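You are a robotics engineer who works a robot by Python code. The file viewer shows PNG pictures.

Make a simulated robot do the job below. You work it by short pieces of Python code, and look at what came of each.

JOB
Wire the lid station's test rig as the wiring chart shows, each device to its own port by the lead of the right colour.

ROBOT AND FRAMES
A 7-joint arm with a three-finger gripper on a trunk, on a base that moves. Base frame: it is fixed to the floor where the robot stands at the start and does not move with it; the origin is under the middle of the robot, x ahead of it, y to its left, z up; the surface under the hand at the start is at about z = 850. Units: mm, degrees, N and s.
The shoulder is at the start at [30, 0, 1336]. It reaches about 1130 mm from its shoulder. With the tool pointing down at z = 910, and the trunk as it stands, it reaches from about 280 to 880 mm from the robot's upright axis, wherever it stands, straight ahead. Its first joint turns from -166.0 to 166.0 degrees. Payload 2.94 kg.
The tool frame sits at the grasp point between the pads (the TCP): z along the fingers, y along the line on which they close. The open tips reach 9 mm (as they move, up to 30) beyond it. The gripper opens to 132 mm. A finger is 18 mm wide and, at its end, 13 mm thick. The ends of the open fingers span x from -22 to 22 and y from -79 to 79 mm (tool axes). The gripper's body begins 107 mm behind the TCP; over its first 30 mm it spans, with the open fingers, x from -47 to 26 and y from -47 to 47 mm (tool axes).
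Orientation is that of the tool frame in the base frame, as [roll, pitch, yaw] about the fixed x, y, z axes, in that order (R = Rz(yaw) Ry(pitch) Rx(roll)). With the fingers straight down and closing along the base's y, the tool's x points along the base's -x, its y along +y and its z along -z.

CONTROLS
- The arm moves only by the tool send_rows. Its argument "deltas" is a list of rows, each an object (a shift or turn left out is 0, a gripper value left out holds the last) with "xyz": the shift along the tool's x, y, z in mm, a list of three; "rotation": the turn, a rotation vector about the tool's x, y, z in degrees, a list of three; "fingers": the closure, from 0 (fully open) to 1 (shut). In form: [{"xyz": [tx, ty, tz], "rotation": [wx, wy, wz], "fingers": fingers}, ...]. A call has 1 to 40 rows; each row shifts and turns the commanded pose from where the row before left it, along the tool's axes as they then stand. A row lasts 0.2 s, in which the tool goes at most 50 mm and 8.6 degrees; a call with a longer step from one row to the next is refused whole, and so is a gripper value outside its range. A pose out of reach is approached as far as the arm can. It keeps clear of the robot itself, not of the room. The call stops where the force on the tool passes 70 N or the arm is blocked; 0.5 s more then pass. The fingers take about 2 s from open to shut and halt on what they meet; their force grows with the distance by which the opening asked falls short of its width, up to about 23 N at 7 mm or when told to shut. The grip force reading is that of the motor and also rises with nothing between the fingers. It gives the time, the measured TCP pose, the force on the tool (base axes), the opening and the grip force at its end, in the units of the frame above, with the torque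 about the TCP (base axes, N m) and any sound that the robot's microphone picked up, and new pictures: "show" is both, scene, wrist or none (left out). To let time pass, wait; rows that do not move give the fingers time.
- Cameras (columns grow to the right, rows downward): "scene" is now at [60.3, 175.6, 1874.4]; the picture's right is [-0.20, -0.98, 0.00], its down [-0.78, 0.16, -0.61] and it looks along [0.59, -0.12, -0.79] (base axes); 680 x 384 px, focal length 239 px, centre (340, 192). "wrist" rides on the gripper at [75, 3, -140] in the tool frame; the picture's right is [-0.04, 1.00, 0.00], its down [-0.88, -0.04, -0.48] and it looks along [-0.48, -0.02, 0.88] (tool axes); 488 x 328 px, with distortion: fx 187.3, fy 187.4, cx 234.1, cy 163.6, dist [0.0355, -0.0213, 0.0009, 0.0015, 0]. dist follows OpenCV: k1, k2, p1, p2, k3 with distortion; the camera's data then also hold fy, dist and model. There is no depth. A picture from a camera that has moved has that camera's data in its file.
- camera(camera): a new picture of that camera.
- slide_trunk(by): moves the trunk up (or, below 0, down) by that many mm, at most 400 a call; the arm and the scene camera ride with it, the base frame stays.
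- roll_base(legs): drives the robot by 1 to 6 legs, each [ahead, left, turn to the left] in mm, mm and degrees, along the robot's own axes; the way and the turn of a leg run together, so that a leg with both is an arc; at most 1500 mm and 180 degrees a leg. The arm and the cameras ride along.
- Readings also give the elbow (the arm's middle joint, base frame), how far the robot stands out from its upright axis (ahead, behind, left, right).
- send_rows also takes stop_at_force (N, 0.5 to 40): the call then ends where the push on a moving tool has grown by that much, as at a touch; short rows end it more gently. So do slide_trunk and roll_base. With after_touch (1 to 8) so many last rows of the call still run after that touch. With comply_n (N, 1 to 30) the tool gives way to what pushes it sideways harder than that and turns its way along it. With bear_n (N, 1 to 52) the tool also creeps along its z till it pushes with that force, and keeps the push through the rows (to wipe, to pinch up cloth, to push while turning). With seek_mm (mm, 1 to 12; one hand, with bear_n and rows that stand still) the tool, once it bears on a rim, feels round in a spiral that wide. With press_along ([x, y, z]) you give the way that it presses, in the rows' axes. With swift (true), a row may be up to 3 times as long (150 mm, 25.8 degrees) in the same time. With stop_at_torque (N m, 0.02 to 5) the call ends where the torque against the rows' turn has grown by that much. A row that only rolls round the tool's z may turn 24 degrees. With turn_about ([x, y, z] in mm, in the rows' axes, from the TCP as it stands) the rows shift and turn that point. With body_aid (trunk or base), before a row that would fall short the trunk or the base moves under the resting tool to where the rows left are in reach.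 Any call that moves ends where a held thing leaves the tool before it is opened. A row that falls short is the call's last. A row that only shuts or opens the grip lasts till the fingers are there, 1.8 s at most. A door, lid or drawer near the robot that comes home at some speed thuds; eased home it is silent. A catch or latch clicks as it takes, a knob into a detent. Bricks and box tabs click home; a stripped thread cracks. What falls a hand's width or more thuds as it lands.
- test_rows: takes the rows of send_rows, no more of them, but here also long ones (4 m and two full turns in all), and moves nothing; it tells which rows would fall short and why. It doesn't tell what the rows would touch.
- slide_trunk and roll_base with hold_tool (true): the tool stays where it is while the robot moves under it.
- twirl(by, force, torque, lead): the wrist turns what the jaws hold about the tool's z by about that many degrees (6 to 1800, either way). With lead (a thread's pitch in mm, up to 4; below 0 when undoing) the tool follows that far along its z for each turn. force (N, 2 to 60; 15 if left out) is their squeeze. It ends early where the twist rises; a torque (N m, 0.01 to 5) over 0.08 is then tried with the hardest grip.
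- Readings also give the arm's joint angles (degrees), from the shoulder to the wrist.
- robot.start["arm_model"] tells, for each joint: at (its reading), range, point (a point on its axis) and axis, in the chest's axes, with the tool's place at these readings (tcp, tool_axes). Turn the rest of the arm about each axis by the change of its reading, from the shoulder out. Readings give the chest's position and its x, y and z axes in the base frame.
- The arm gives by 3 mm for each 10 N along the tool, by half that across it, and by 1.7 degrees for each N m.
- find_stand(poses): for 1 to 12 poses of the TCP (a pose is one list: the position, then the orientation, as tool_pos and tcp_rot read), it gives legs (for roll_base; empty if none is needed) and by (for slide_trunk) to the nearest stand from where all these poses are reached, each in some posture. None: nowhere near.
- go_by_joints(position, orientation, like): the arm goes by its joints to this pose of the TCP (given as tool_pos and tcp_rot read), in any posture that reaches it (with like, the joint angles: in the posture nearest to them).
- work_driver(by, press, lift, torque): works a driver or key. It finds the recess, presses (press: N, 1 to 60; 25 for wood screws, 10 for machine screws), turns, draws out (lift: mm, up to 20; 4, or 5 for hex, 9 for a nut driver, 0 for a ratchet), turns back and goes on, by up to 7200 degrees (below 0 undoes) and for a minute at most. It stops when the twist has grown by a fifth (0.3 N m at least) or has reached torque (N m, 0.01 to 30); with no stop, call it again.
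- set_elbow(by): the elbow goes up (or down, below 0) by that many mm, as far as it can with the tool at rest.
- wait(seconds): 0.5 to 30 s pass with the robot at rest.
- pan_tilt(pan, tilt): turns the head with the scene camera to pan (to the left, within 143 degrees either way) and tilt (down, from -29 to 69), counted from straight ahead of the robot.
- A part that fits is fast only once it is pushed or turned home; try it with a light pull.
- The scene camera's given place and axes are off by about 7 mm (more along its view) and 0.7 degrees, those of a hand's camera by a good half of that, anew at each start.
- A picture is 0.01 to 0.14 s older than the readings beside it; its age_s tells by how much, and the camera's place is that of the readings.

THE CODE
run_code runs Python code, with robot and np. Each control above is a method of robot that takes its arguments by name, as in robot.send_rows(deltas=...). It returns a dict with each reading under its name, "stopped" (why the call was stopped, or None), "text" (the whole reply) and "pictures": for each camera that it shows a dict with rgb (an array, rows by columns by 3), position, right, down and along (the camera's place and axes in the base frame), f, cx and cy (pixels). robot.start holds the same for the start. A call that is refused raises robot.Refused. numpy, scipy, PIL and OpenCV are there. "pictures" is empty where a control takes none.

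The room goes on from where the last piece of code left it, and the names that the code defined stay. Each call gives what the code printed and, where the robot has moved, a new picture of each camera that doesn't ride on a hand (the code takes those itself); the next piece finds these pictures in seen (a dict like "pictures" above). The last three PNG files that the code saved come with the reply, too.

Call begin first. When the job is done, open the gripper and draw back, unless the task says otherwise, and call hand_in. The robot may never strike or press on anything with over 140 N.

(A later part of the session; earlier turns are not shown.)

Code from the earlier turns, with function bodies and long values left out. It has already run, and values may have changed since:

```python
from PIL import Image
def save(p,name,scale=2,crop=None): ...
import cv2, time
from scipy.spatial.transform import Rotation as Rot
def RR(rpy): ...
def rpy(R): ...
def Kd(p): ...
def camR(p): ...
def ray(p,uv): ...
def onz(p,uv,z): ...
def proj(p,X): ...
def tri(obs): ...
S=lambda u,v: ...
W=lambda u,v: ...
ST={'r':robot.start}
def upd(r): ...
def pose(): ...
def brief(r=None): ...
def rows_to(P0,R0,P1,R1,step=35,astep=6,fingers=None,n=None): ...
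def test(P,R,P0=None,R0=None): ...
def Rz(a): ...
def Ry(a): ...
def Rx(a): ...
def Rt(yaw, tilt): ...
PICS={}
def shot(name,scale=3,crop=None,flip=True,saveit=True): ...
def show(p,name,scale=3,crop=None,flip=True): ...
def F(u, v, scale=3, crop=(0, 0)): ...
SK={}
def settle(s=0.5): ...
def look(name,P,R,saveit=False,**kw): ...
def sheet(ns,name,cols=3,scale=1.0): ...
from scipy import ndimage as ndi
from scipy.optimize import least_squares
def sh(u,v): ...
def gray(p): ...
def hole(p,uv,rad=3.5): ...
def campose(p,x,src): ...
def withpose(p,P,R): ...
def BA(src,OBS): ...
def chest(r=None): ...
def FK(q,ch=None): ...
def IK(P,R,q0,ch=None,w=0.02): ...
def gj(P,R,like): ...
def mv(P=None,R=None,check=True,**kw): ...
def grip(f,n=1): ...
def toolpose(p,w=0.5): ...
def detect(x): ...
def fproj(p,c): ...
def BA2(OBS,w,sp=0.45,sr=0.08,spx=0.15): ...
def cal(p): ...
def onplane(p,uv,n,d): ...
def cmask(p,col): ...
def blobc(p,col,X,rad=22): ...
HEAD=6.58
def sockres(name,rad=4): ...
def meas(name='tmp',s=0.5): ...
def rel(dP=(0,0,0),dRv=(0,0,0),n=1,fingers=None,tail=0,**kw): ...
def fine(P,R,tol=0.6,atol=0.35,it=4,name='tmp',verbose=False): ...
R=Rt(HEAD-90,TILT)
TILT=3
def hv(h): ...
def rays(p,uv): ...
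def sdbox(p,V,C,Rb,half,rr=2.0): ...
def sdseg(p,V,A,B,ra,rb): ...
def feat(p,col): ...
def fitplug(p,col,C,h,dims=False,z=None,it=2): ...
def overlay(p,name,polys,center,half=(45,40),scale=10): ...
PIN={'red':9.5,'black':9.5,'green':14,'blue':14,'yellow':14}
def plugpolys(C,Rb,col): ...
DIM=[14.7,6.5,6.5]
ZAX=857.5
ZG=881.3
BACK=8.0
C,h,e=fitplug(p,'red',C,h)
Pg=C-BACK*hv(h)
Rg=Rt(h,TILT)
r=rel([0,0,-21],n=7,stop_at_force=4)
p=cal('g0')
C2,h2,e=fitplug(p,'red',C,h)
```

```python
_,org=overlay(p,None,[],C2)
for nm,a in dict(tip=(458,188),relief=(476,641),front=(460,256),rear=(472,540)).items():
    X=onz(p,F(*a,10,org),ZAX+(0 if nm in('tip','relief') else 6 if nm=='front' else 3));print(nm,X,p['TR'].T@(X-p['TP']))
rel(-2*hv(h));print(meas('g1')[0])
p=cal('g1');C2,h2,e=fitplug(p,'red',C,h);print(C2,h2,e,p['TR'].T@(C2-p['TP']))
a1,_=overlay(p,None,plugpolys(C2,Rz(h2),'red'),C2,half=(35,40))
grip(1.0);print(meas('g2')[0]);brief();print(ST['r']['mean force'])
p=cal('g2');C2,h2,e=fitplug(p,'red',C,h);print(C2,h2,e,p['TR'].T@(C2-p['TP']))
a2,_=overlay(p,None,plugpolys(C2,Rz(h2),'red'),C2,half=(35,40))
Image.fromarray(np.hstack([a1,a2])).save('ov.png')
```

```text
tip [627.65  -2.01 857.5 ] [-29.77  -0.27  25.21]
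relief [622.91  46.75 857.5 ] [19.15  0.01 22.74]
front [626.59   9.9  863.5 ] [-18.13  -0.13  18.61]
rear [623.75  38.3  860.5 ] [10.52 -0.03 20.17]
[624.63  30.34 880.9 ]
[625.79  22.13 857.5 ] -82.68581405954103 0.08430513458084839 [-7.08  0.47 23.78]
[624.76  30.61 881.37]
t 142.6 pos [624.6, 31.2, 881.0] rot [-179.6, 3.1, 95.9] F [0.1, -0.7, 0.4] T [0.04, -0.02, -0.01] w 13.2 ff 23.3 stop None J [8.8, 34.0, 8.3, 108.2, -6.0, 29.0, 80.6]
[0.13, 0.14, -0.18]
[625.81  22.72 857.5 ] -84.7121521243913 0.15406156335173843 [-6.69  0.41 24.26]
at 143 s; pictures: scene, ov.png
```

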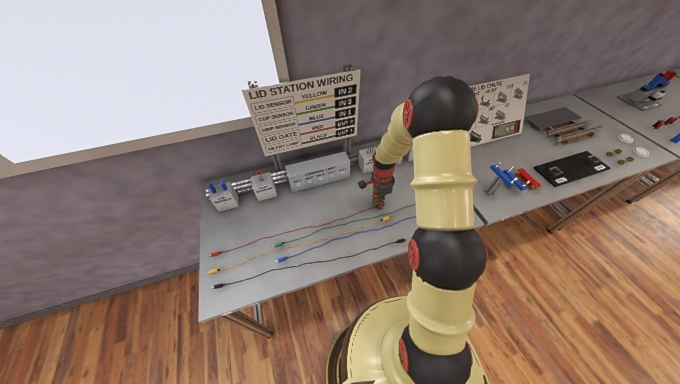

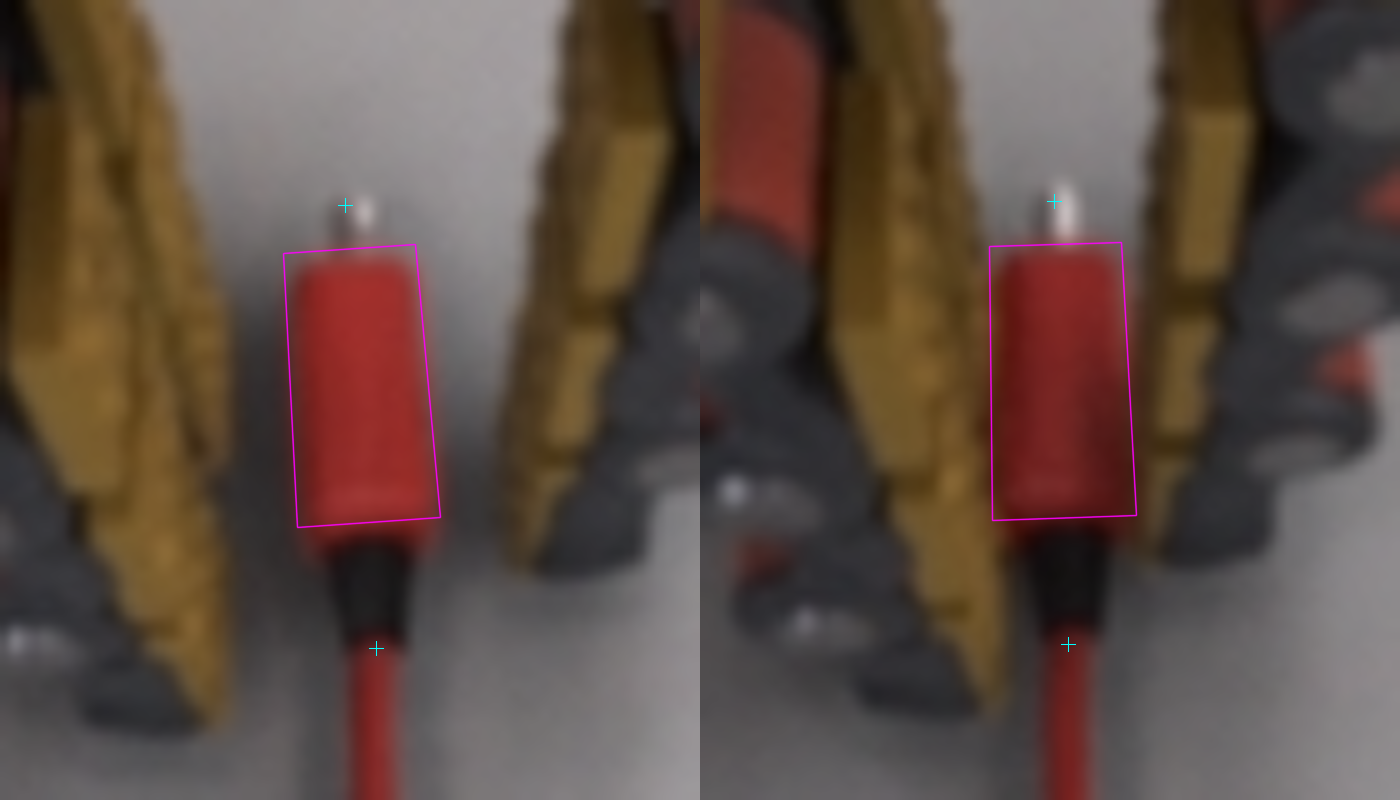

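```python
NRM=hv(HEAD);U=hv(HEAD+90)
TIP=np.array([-32.3,0,25.3])
Ri=Rt(HEAD,TILT)
def tcp_for(k,gap,TIP,R=None): R=Ri if R is None else R; return SK[k]-gap*NRM-R@TIP
rel([0,0,45],n=4)
mv([690,-80,930],Rt(HEAD-45,TILT),step=20,astep=6)
mv(tcp_for('GATE',40,TIP),Ri,step=20,astep=6)
print(meas('a0'))
show(PICS['a0'],'a0')
p=cal('a0');tipw=p['TP']+p['TR']@TIP
overlay(p,'ov',[[tipw],[SK['GATE']]],tipw,half=(45,55),scale=9);
```

```text
t 146.1 pos [689.9, -81.4, 930.2] rot [179.9, 3.4, 141.8] F [0.3, 0.9, 0.1] T [0.01, -0.02, -0.01] w 13.2 ff 22.3 stop None J [18.7, 38.1, 4.3, 95.9, -1.6, 38.2, 20.6]
t 148.8 pos [767.8, -121.2, 918.0] rot [179.6, 3.1, -173.5] F [0.5, -0.8, -0.6] T [-0.01, -0.01, 0.01] w 13.2 ff 23.1 stop None J [20.8, 49.5, 1.3, 79.1, 2.5, 47.3, -28.8]
(array([ 767.5 , -122.11,  918.38]), array([[-0.99, -0.11,  0.05],
       [-0.11,  0.99,  0.01],
       [-0.05,  0.01, -1.  ]]))
at 149 s; pictures: scene, a0.png, ov.png
```

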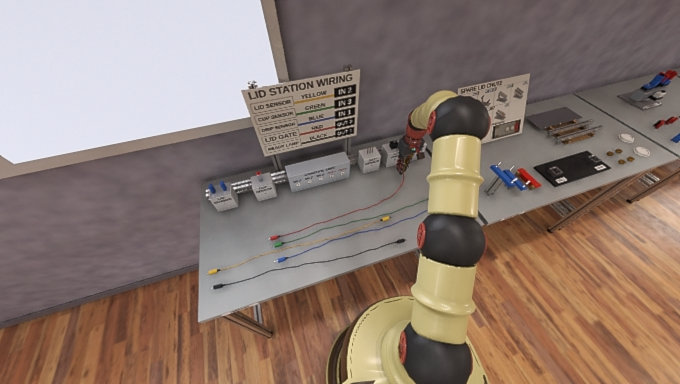

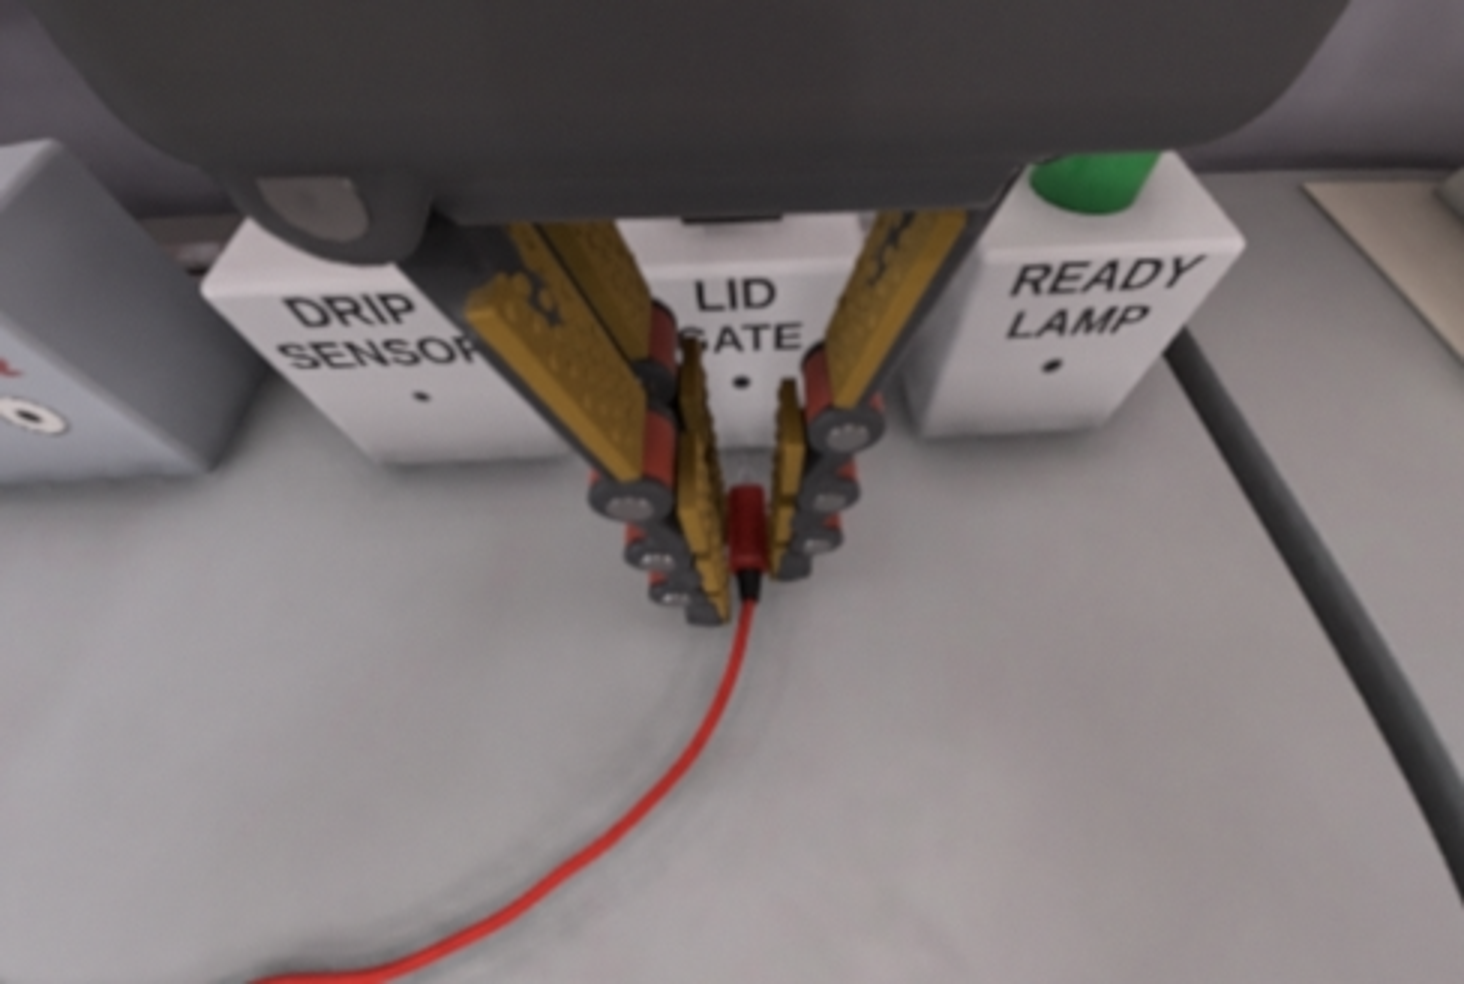

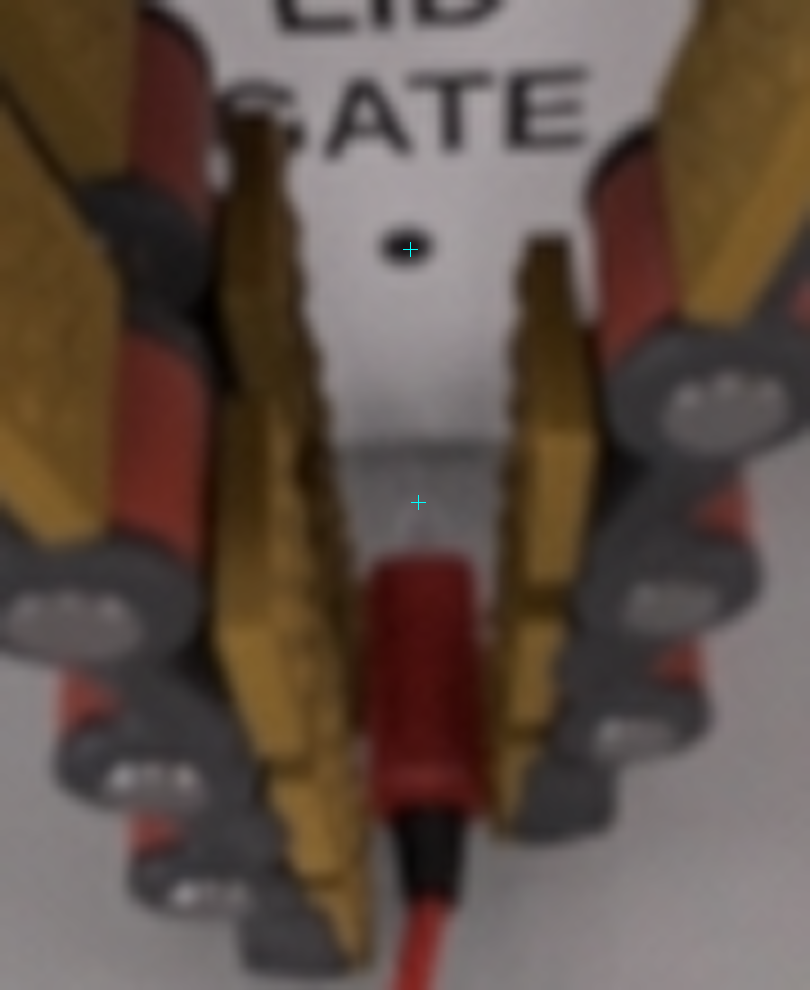

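```python
def aimerr(k,TIP,name='aim'):
    meas(name);p=cal(name);tipw=p['TP']+p['TR']@TIP
    uv=proj(p,SK[k])[0];h=hole2(p,uv)
    Hw=onplane(p,h,NRM,SK[k]@NRM)
    gap=(SK[k]-tipw)@NRM;lat=(Hw-tipw)@U;dz=SK[k][2]-tipw[2];dzv=Hw[2]-tipw[2]
    er=np.degrees(Rot.from_matrix(Ri@p['TR'].T).as_rotvec())
    print('  gap %.1f lat %.2f (by pose %.2f) dz %.2f (by sight %.2f)'%(gap,lat,(SK[k]-tipw)@U,dz,dzv),er)
    return gap,lat,dz,dzv,er
def hole2(p,uv,rad=3):
    g=gray(p);u,v=uv
    d=ndi.gaussian_filter(g,2.5)-ndi.gaussian_filter(g,0.9)
    Y,X=np.mgrid[:328,:488];m=(X-u)**2+(Y-v)**2<rad**2
    y,x=np.unravel_index(np.argmax(np.where(m,d,-99)),g.shape)
    yy,xx=np.mgrid[-3:4,-4:5];sub=g[y-3:y+4,x-4:x+5];mm=(xx/4.3)**2+(yy/3.2)**2<=1
    def f(a): return ((a[0]-a[1]*np.exp(-((xx-a[2])**2/(2*a[4]**2)+(yy-a[3])**2/(2*a[5]**2))))-sub)[mm]
    s=least_squares(f,[sub.max(),sub.max()-sub.min(),0,0,1.5,1.2])
    assert d[y,x]>6 and abs(s.x[2])<1.2 and abs(s.x[3])<1.2,(d[y,x],s.x)
    return np.array([x+s.x[2],y+s.x[3]])
def aim(k,TIP,gap0=10,it=5,tol=0.35,ztol=0.5):
    for i in range(it):
        gap,lat,dz,dzv,er=aimerr(k,TIP);z=0.75*dz+0.25*dzv
        if abs(gap-gap0)<2.5 and abs(lat)<tol and abs(z)<ztol and abs(er).max()<0.7: return gap,lat,z
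        if i==it-1: break
        g=0.8 if i else 1
        er=er*0.7 if abs(er).max()>0.4 else er*0
        d=(gap-gap0)*NRM*(abs(gap-gap0)>1.5)+g*lat*U+[0,0,g*z]-np.cross(np.radians(er),pose()[1]@TIP)
        rel(d,er,n=max(1,int(np.linalg.norm(d)/8)))
    return gap,lat,z
print(aim('GATE',TIP))
p=cal('aim');tipw=p['TP']+p['TR']@TIP
overlay(p,'ov',[[tipw],[SK['GATE']]],tipw,half=(35,40),scale=12);
```

```text
gap 38.5 lat -0.11 (by pose -0.61) dz 0.91 (by sight 1.25) [-0.43  0.02  0.13]
  gap 9.5 lat 0.43 (by pose -0.13) dz 1.40 (by sight 2.62) [-0.13 -0.21 -0.26]
  gap 9.8 lat 0.27 (by pose -0.05) dz -0.59 (by sight 0.69) [-0.06 -0.17 -0.29]
(np.float64(9.792193081964022), np.float64(0.27065971015640605), np.float64(-0.26956850873469307))
at 153 s; pictures: scene, ov.png
```

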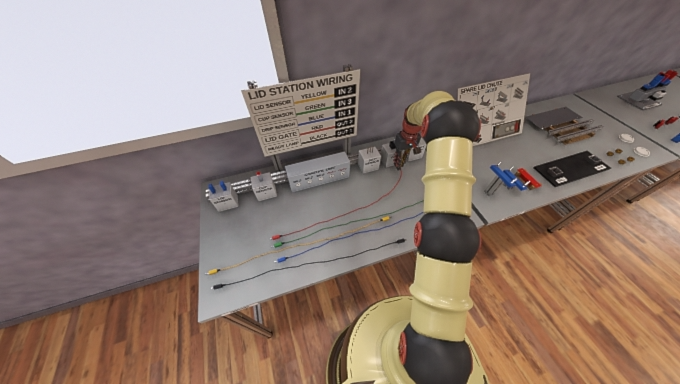

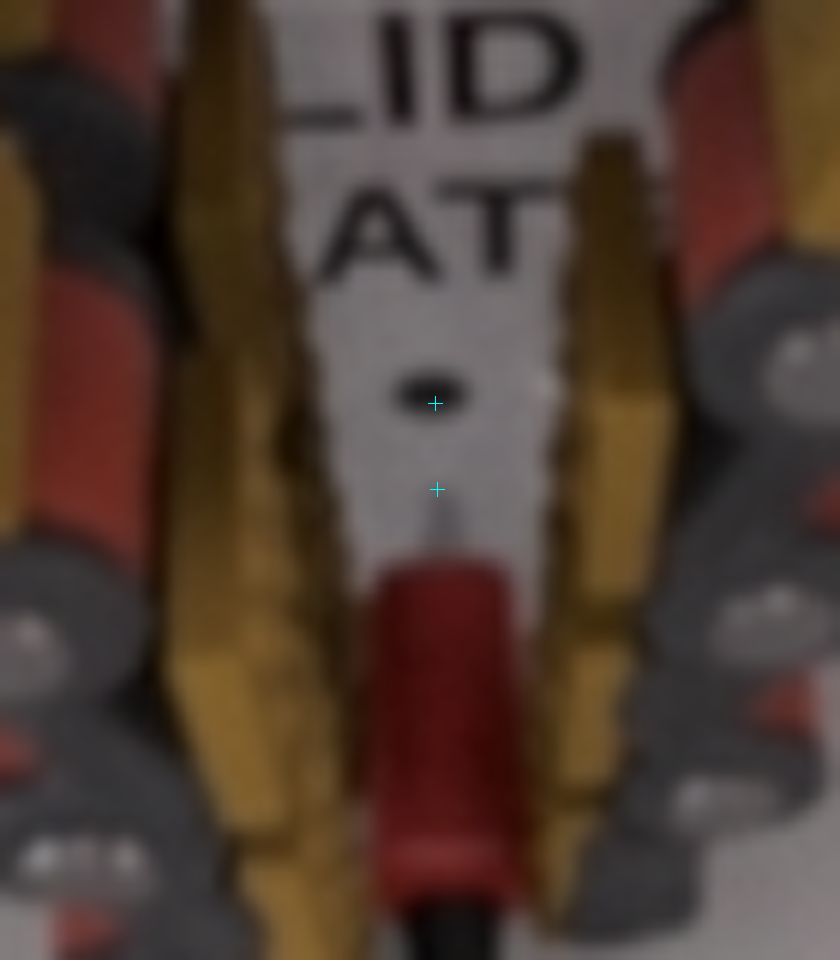

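```python
def state(k,TIP,name='st'):
    P,R=meas(name);t=P+R@TIP;r=ST['r'];f=np.array(r['mean force'])
    print('  depth %.1f lat %.1f dz %.1f | F along %.1f lat %.1f up %.1f'%((t-SK[k])@NRM,(t-SK[k])@U,t[2]-SK[k][2],f@NRM,f@U,f[2]),'T',r['torque'],'w',r['grip_width'])
    return (t-SK[k])@NRM,f
def tailtext(r):
    L=r['text'].split('\n');i=[j for j,l in enumerate(L) if l.startswith('head pan')][0]
    print('  >',[l for l in L if 'sound' in l or 'heard' in l],L[i+1:])
def zoomtip(k,TIP,name='st',out='ov'):
    p=cal(name);tipw=p['TP']+p['TR']@TIP
    a,_=overlay(p,None,[[tipw],[SK[k]]],tipw,half=(35,40),scale=10)
    a=np.clip((a/255.)**0.75*300,0,255).astype(np.uint8)
    if out: Image.fromarray(a).save(out+'.png')
    return a
TIP=np.array([-32.3,-0.3,25.3])
rel(0.5*U+4*NRM)
r=rel(15*NRM,n=15,stop_at_force=5);tailtext(r);state('GATE',TIP);zoomtip('GATE',TIP);
```

```text
> [] ["stopped in row 14: the force on the tool changed by as much as was asked; the commanded pose now lies on the row's line, as far along as the tool got"]
  depth 3.2 lat 0.5 dz 0.1 | F along 0.2 lat -2.7 up -0.6 T [-0.06, 0.03, -0.08] w 13.2
at 157 s; pictures: scene, ov.png
```

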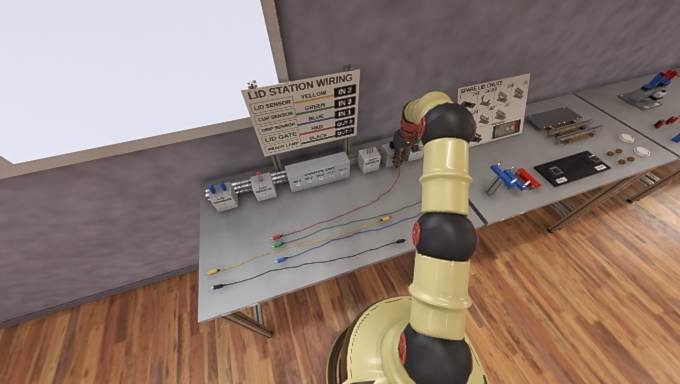

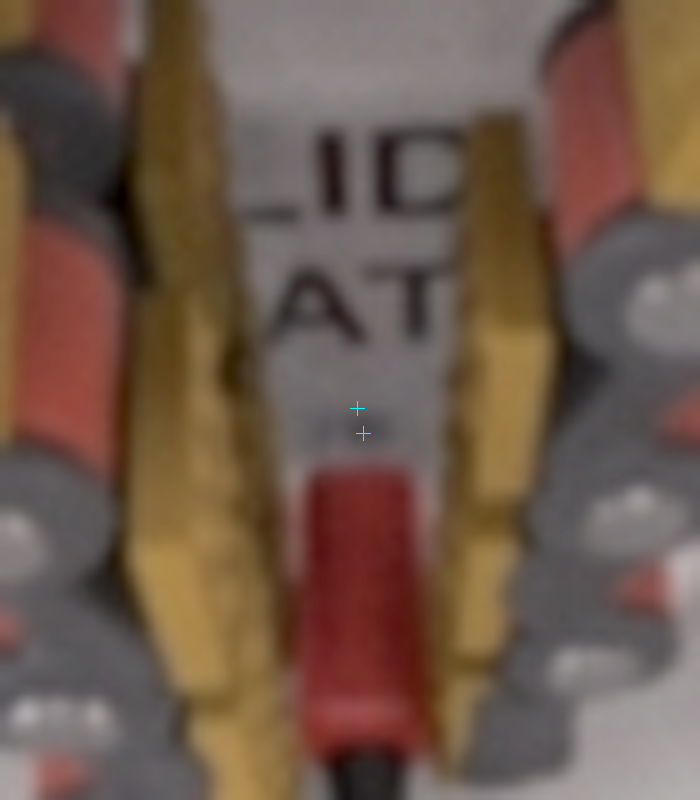

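```python
rel(-0.4*U)
r=rel(14*NRM,n=28,stop_at_force=15);tailtext(r);brief();state('GATE',TIP);zoomtip('GATE',TIP);
```

```text
> ['heard: snap'] ['heard: snap', "stopped in row 27: the force on the tool changed by as much as was asked; the commanded pose now lies on the row's line, as far along as the tool got"]
t 163.6 pos [816.7, -115.8, 921.7] rot [-179.9, 2.1, -173.4] F [-3.7, -2.6, -1.7] T [-0.07, 0.07, -0.05] w 13.2 ff 23.2 stop stopped in row 27: the force on the tool changed by as much as was asked; the commanded pose now lies on the row's line, as far along as the tool got J [18.7, 56.1, -1.1, 68.6, 1.0, 54.1, -25.9]
  depth 11.1 lat 0.5 dz 1.6 | F along -3.2 lat -2.6 up -2.1 T [-0.1, 0.07, -0.08] w 13.2
at 164 s; pictures: scene, ov.png
```

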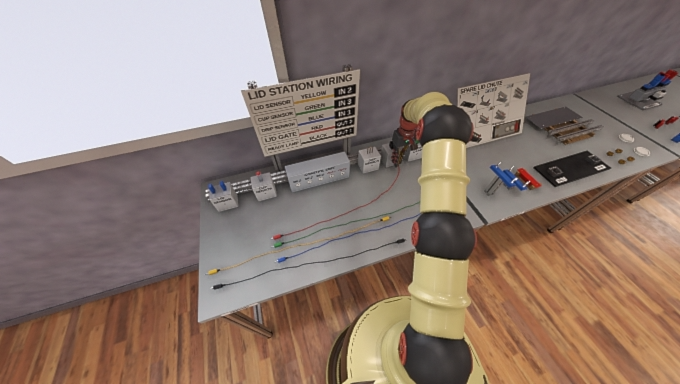

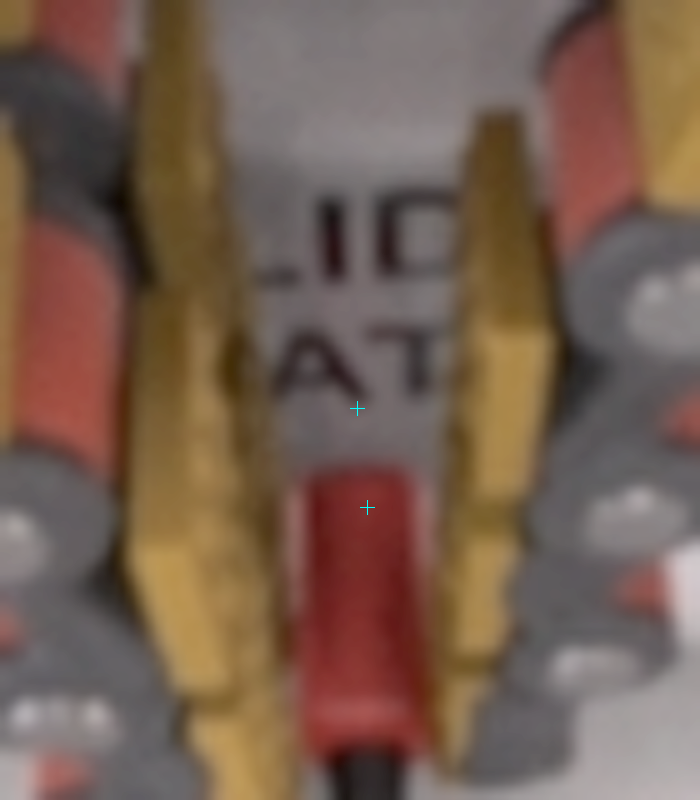

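```python
rel(-0.5*U+[0,0,-0.6]);state('GATE',TIP)
for i in range(4):
    r=rel(-0.7*NRM);tailtext(r);d,f=state('GATE',TIP)
    if f@NRM>2.0: break
```

```text
depth 11.1 lat 0.5 dz 1.5 | F along -2.2 lat -1.3 up -0.5 T [-0.07, 0.01, -0.03] w 13.2
  > [] []
  depth 10.7 lat 0.3 dz 1.5 | F along -0.0 lat -2.3 up 0.1 T [-0.04, -0.05, -0.03] w 13.2
  > [] []
  depth 10.7 lat 0.3 dz 1.5 | F along 1.9 lat -1.8 up -0.3 T [-0.05, -0.04, -0.03] w 13.2
  > [] []
  depth 10.7 lat 0.2 dz 1.5 | F along 4.7 lat -3.3 up -2.6 T [-0.06, -0.03, -0.07] w 13.2
at 168 s; pictures: scene
```

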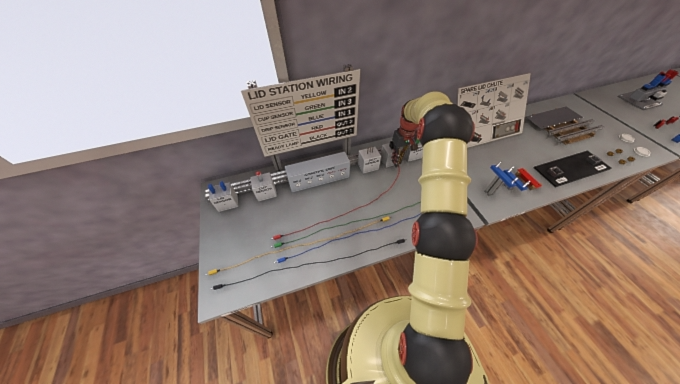

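```python
rel(1.6*NRM);state('GATE',TIP)
def release():
    r=grip(0.78);tailtext(r);settle(0.5)
    rel(-4*NRM);r=rel(-8*NRM+[0,0,45],n=5,stop_at_force=6);tailtext(r)
release()
mv(SK['GATE']-50*NRM+35*U+[0,0,75],Rt(HEAD,10),fingers=0.3,quiet=True);meas('v0')
p=cal('v0');Cs=SK['GATE']-14.7*NRM
overlay(p,'ov',plugpolys(Cs,Rz(HEAD),'red'),Cs,half=(50,45));print(fitplug(p,'red',Cs,HEAD,z=895.3),Cs)
```

```text
depth 10.7 lat 0.3 dz 1.5 | F along 0.0 lat -1.7 up 0.1 T [-0.04, -0.01, -0.07] w 13.2
  > [] []
  > [] []
(array([ 825.67, -115.46,  895.3 ]), np.float64(4.886904742195484), np.float64(0.0758559152275897)) [ 824.55 -116.    895.76]
at 175 s; pictures: scene, ov.png
```

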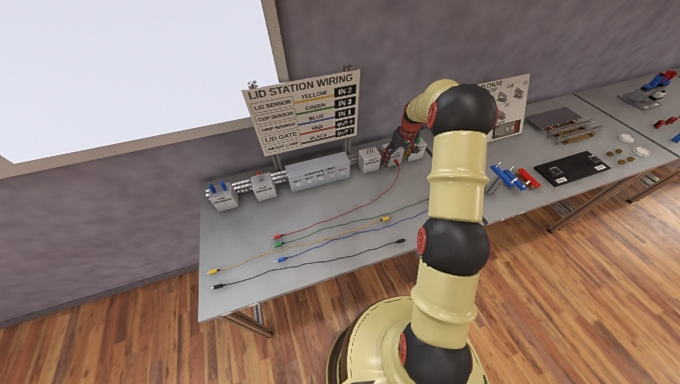

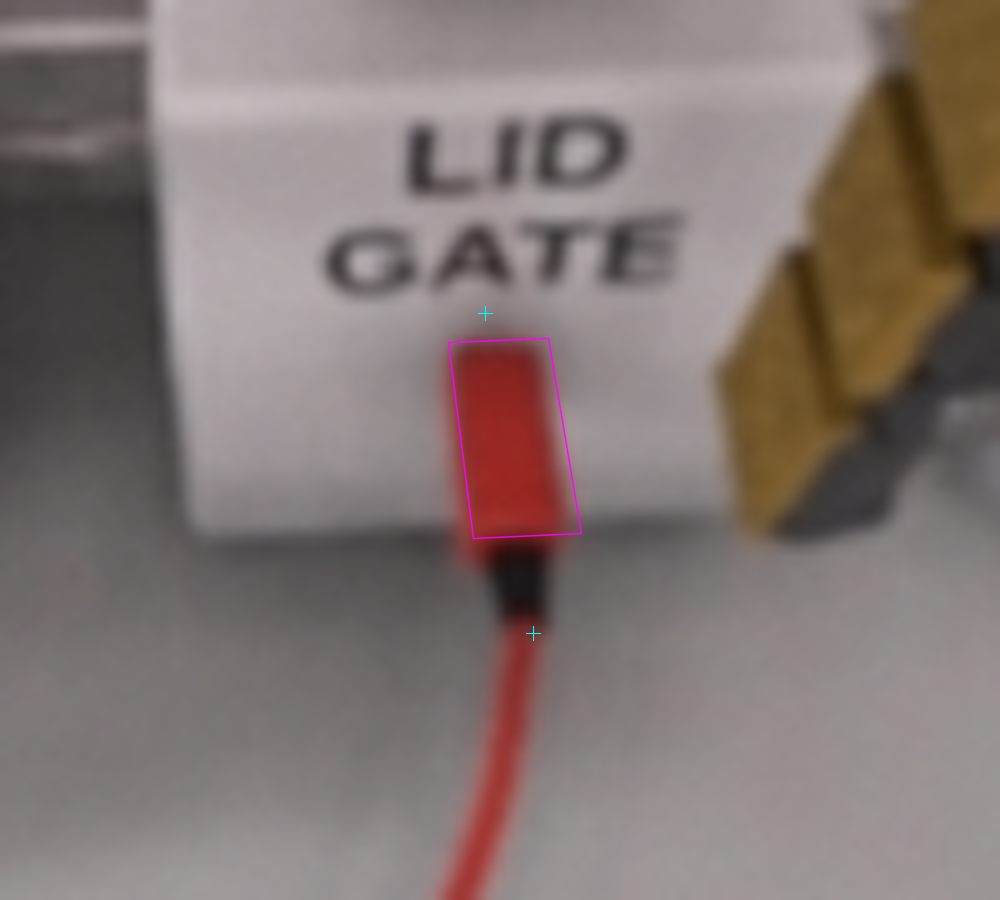

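```python
mv([700,50,990],Rt(30,TILT),fingers=0.6,quiet=True)
mv([560,450,950],Rt(97,TILT),quiet=True);meas('h0');show(PICS['h0'],'h0')
```

```text
at 181 s; pictures: scene, h0.png
```

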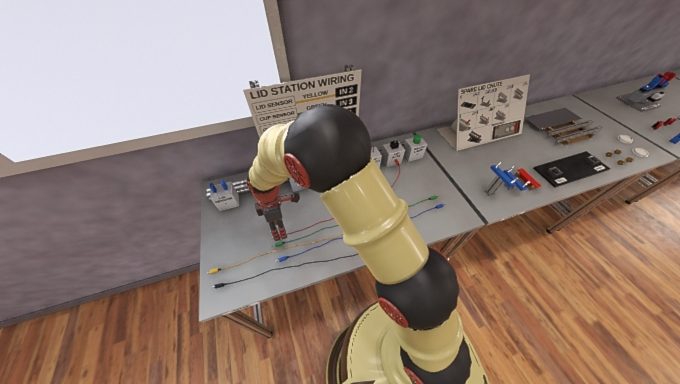

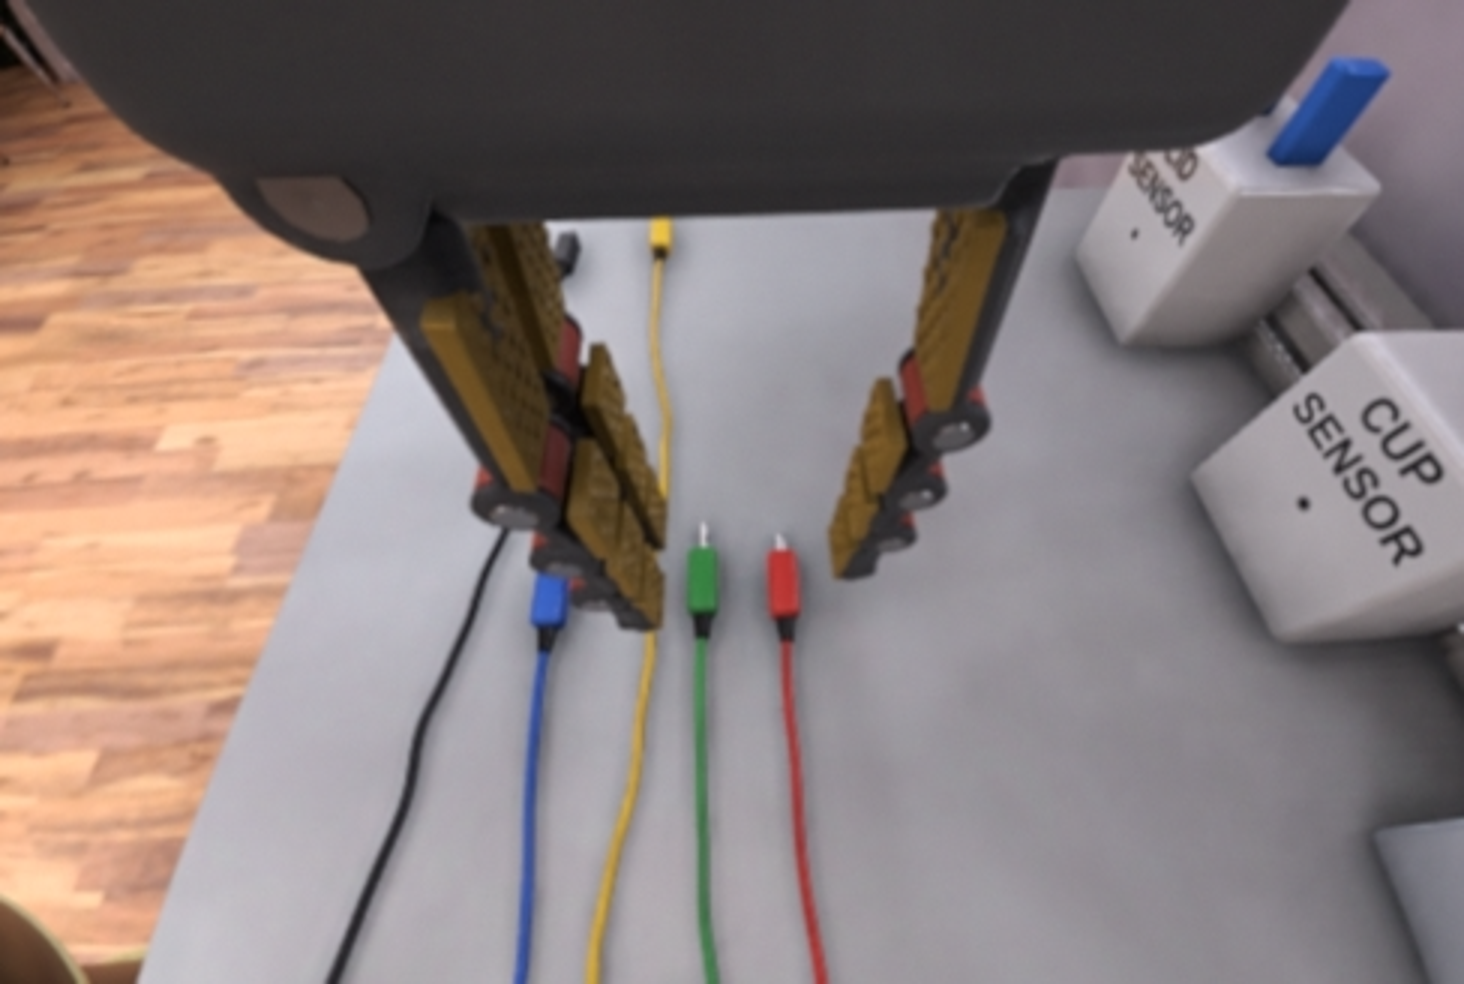

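```python
def pregrasp(col,C,h,f=0.82,xt=-7.0):
    C=np.array(C,float);C[2]=ZAX
    mv(C+[0,0,58]-9*hv(h),Rt(h,TILT),fingers=0.62,quiet=True);meas('h1');p=cal('h1')
    C,h,e=fitplug(p,col,C,h,it=3);print('hover fit',C,h,e);assert e<0.2
    a0,_=overlay(p,None,plugpolys(C,Rz(h),col),C,half=(24,40))
    Pg=C-8.8*hv(h);Pg[2]=ZG;Rg=Rt(h,TILT)
    grip(f);mv(Pg+[0,0,22],Rg,quiet=True);fine(Pg+[0,0,22],Rg,it=2,tol=0.9,atol=0.5)
    r=rel([0,0,-21],n=7,stop_at_force=4);assert not r['stopped'],r['text']
    for i in range(4):
        meas('g1');p=cal('g1');C2,h2,e=fitplug(p,col,C,h);t=p['TR'].T@(C2-p['TP'])
        er=np.degrees(Rot.from_matrix(Rg@p['TR'].T).as_rotvec())
        print(' in tool',t,'heading',round(h2,1),'z',round(p['TP'][2],1),'er',er,'F',ST['r']['mean force'])
        d=p['TR']@np.array([t[0]-xt,t[1]-0.2,0]);d[2]=ZG-p['TP'][2]
        if (abs(t[0]-xt)<0.7 and abs(t[1])<1.2 and abs(d[2])<0.8) or i==3: break
        assert np.linalg.norm(d)<6
        rel(0.8*d,0.6*er)
    a1,_=overlay(p,None,plugpolys(C2,Rz(h2),col),C2,half=(24,40))
    return C2,h,a0,a1
def close(col,C,h,*ims):
    r=grip(1.0);tailtext(r);meas('g2');p=cal('g2');brief()
    C2,h2,e=fitplug(p,col,C,h);t=p['TR'].T@(C2-p['TP']);print(' held',t,h2-h,e)
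    a=hv(h);ax=p['TR'].T@a
    tip=t+ax*(14.7+PIN[col]+1.2);tip[1]=-0.3
    a2,_=overlay(p,None,plugpolys(C2,Rz(h),col)+[[p['TP']+p['TR']@tip]],C2,half=(24,40))
    Image.fromarray(np.hstack(list(ims)+[a2])).save('ov.png');print(' TIP',tip)
    return tip
C=onz(cal('h0'),F(784,583),ZAX+3);print(C)
C,h,a0,a1=pregrasp('red',C,97)
TIP=close('red',C,h,a0,a1)
```

```text
[569.02 467.49 860.5 ]
hover fit [568.51 468.17 857.5 ] 96.37771754313222 0.056629620923599105
 in tool [-7.75  0.96 24.96] heading 95.7 z 882.0 er [ 0.03 -0.05 -0.01] F [0.0, 0.25, 0.04]
 in tool [-7.24  0.7  23.72] heading 96.4 z 880.8 er [-0.02 -0.07 -0.14] F [-0.54, 0.15, -0.36]
  > [] []
t 189.7 pos [570.7, 459.1, 881.5] rot [179.8, 3.0, -83.6] F [-1.3, -0.9, 0.5] T [-0.03, -0.03, -0.02] w 13.3 ff 22.7 stop None J [-32.7, 33.6, 15.1, 98.3, 5.2, 31.4, -68.1]
 held [-6.54  0.36 23.81] 0.17830924656252023 0.15790574180067715
 TIP [-31.9   -0.3   25.14]
at 190 s; pictures: scene, ov.png
```

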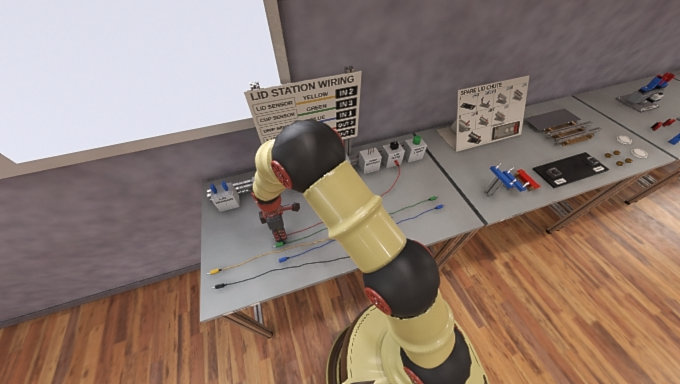

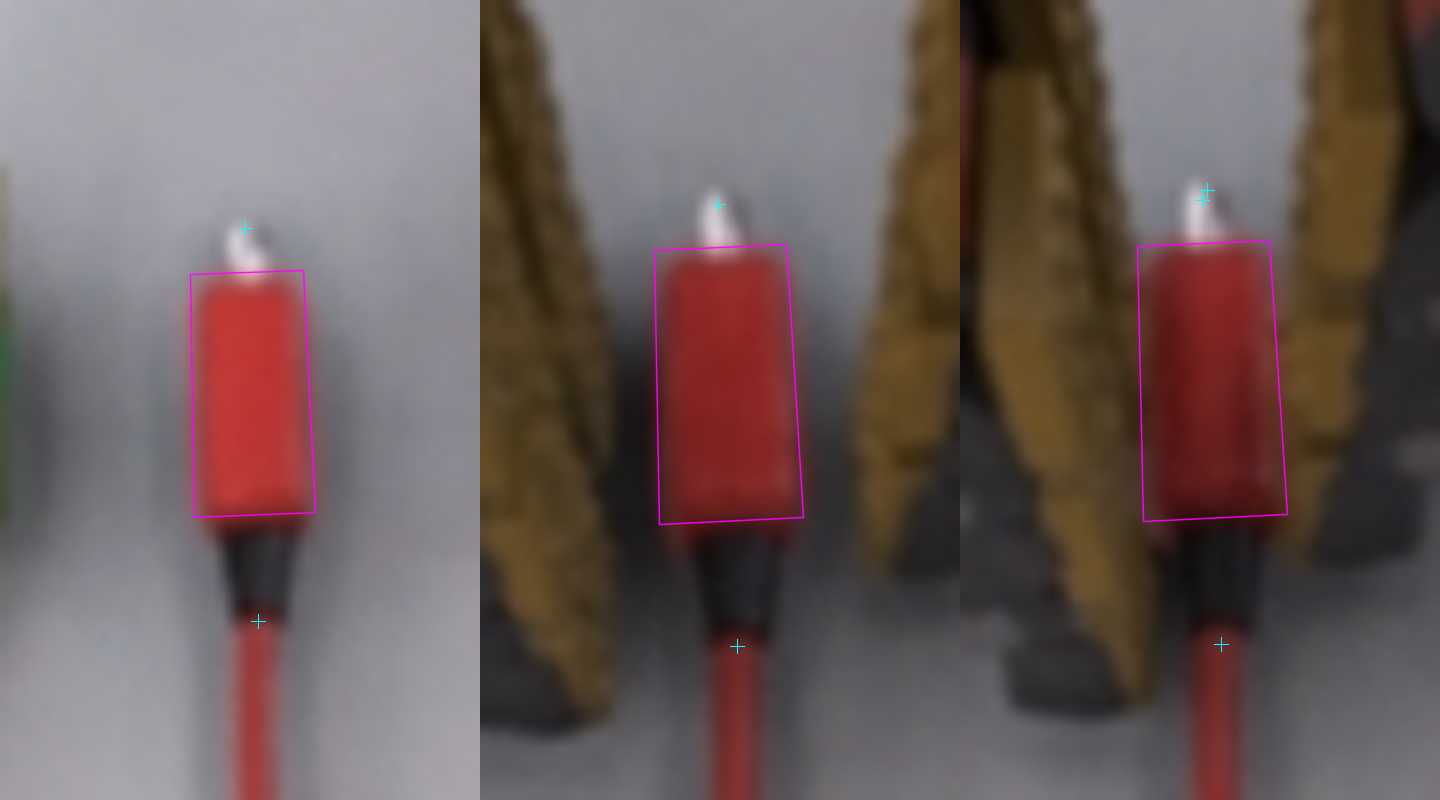

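```python
def rig(s,d,z): X=SK['IN3']+s*U-d*NRM;X[2]=z;return X
def sd(X): return round(float((X-SK['IN3'])@U)),round(float(-(X-SK['IN3'])@NRM))
def path(wps,step=20):
    "way points (s,d,z,heading) in one smooth call"
    P0,R0=pose();rows=[]
    for s,d,z,h in wps:
        P1=rig(s,d,z);R1=Rt(h,TILT);rows+=rows_to(P0,R0,P1,R1,step,6);P0,R0=P1,R1
    for i in range(0,len(rows),40):
        r=upd(robot.send_rows(deltas=rows[i:i+40]));assert not r['stopped'],r['text']
    tailtext(r);brief();assert np.linalg.norm(pose()[0]-P0)<10,r['text']
print(sd(pose()[0]),pose()[0])
path([(220,195,900,96),(190,140,930,50),(130,100,935,0),(0,95,935,-15),(-104,90,925,0),(-104,70,919,HEAD)])
meas('a0');show(PICS['a0'],'a0')
```

```text
(231, 202) [570.7 459.1 881.5]
Traceback (most recent call last):
  File "code33", line 13, in <module>
    path([(220,195,900,96),(190,140,930,50),(130,100,935,0),(0,95,935,-15),(-104,90,925,0),(-104,70,919,HEAD)])
    ~~~~^^^^^^^^^^^^^^^^^^^^^^^^^^^^^^^^^^^^^^^^^^^^^^^^^^^^^^^^^^^^^^^^^^^^^^^^^^^^^^^^^^^^^^^^^^^^^^^^^^^^^^^
  File "code33", line 10, in path
    r=upd(robot.send_rows(deltas=rows[i:i+40]));assert not r['stopped'],r['text']
                                                       ^^^^^^^^^^^^^^^^
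AssertionError: time: 191.5
tool_pos: [602.1, 439.1, 914.5]
tcp_rot: [180.0, 2.9, -103.8]
contact_force: [0.6, -0.1, 0.3]
torque: [0.0, 0.01, 0.0]
grip_width: 0.0
finger_force: 19.0
joint angles: [-29.8, 32.3, 13.7, 96.7, 3.5, 35.1, -49.3]
elbow: [347.0, 282.3, 1489.7]
joints allow a turn about the tool's z of: [220.0, -120.0]
trunk travel left (down, up): [-239.0, 301.0]
robot x, y, heading: [51.6, 127.1, -0.0]
stands out: [615.0, 293.0, 359.0, 270.0]
chest position: [54.6, 132.8, 1173.8]
chest axes: [[1.0, -0.0005, -0.0046], [0.0005, 1.0, -0.0036], [0.0046, 0.0036, 1.0]]
head pan, tilt: [-11.7, 52.4]
stopped in row 7: the held thing left the tool; the commanded pose is now the measured one
at 192 s; pictures: scene
```

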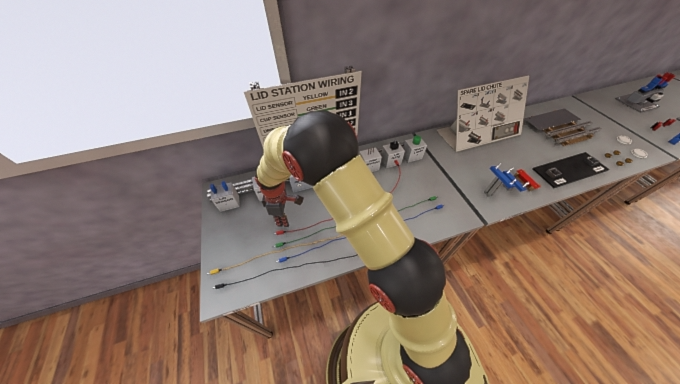

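```python
meas('s0');
mv([590,440,950],Rt(96,TILT),fingers=0.5,quiet=True);meas('h0');show(PICS['h0'],'h0');show(PICS['s0'],'s0')
```

```text
at 194 s; pictures: scene, h0.png, s0.png
```

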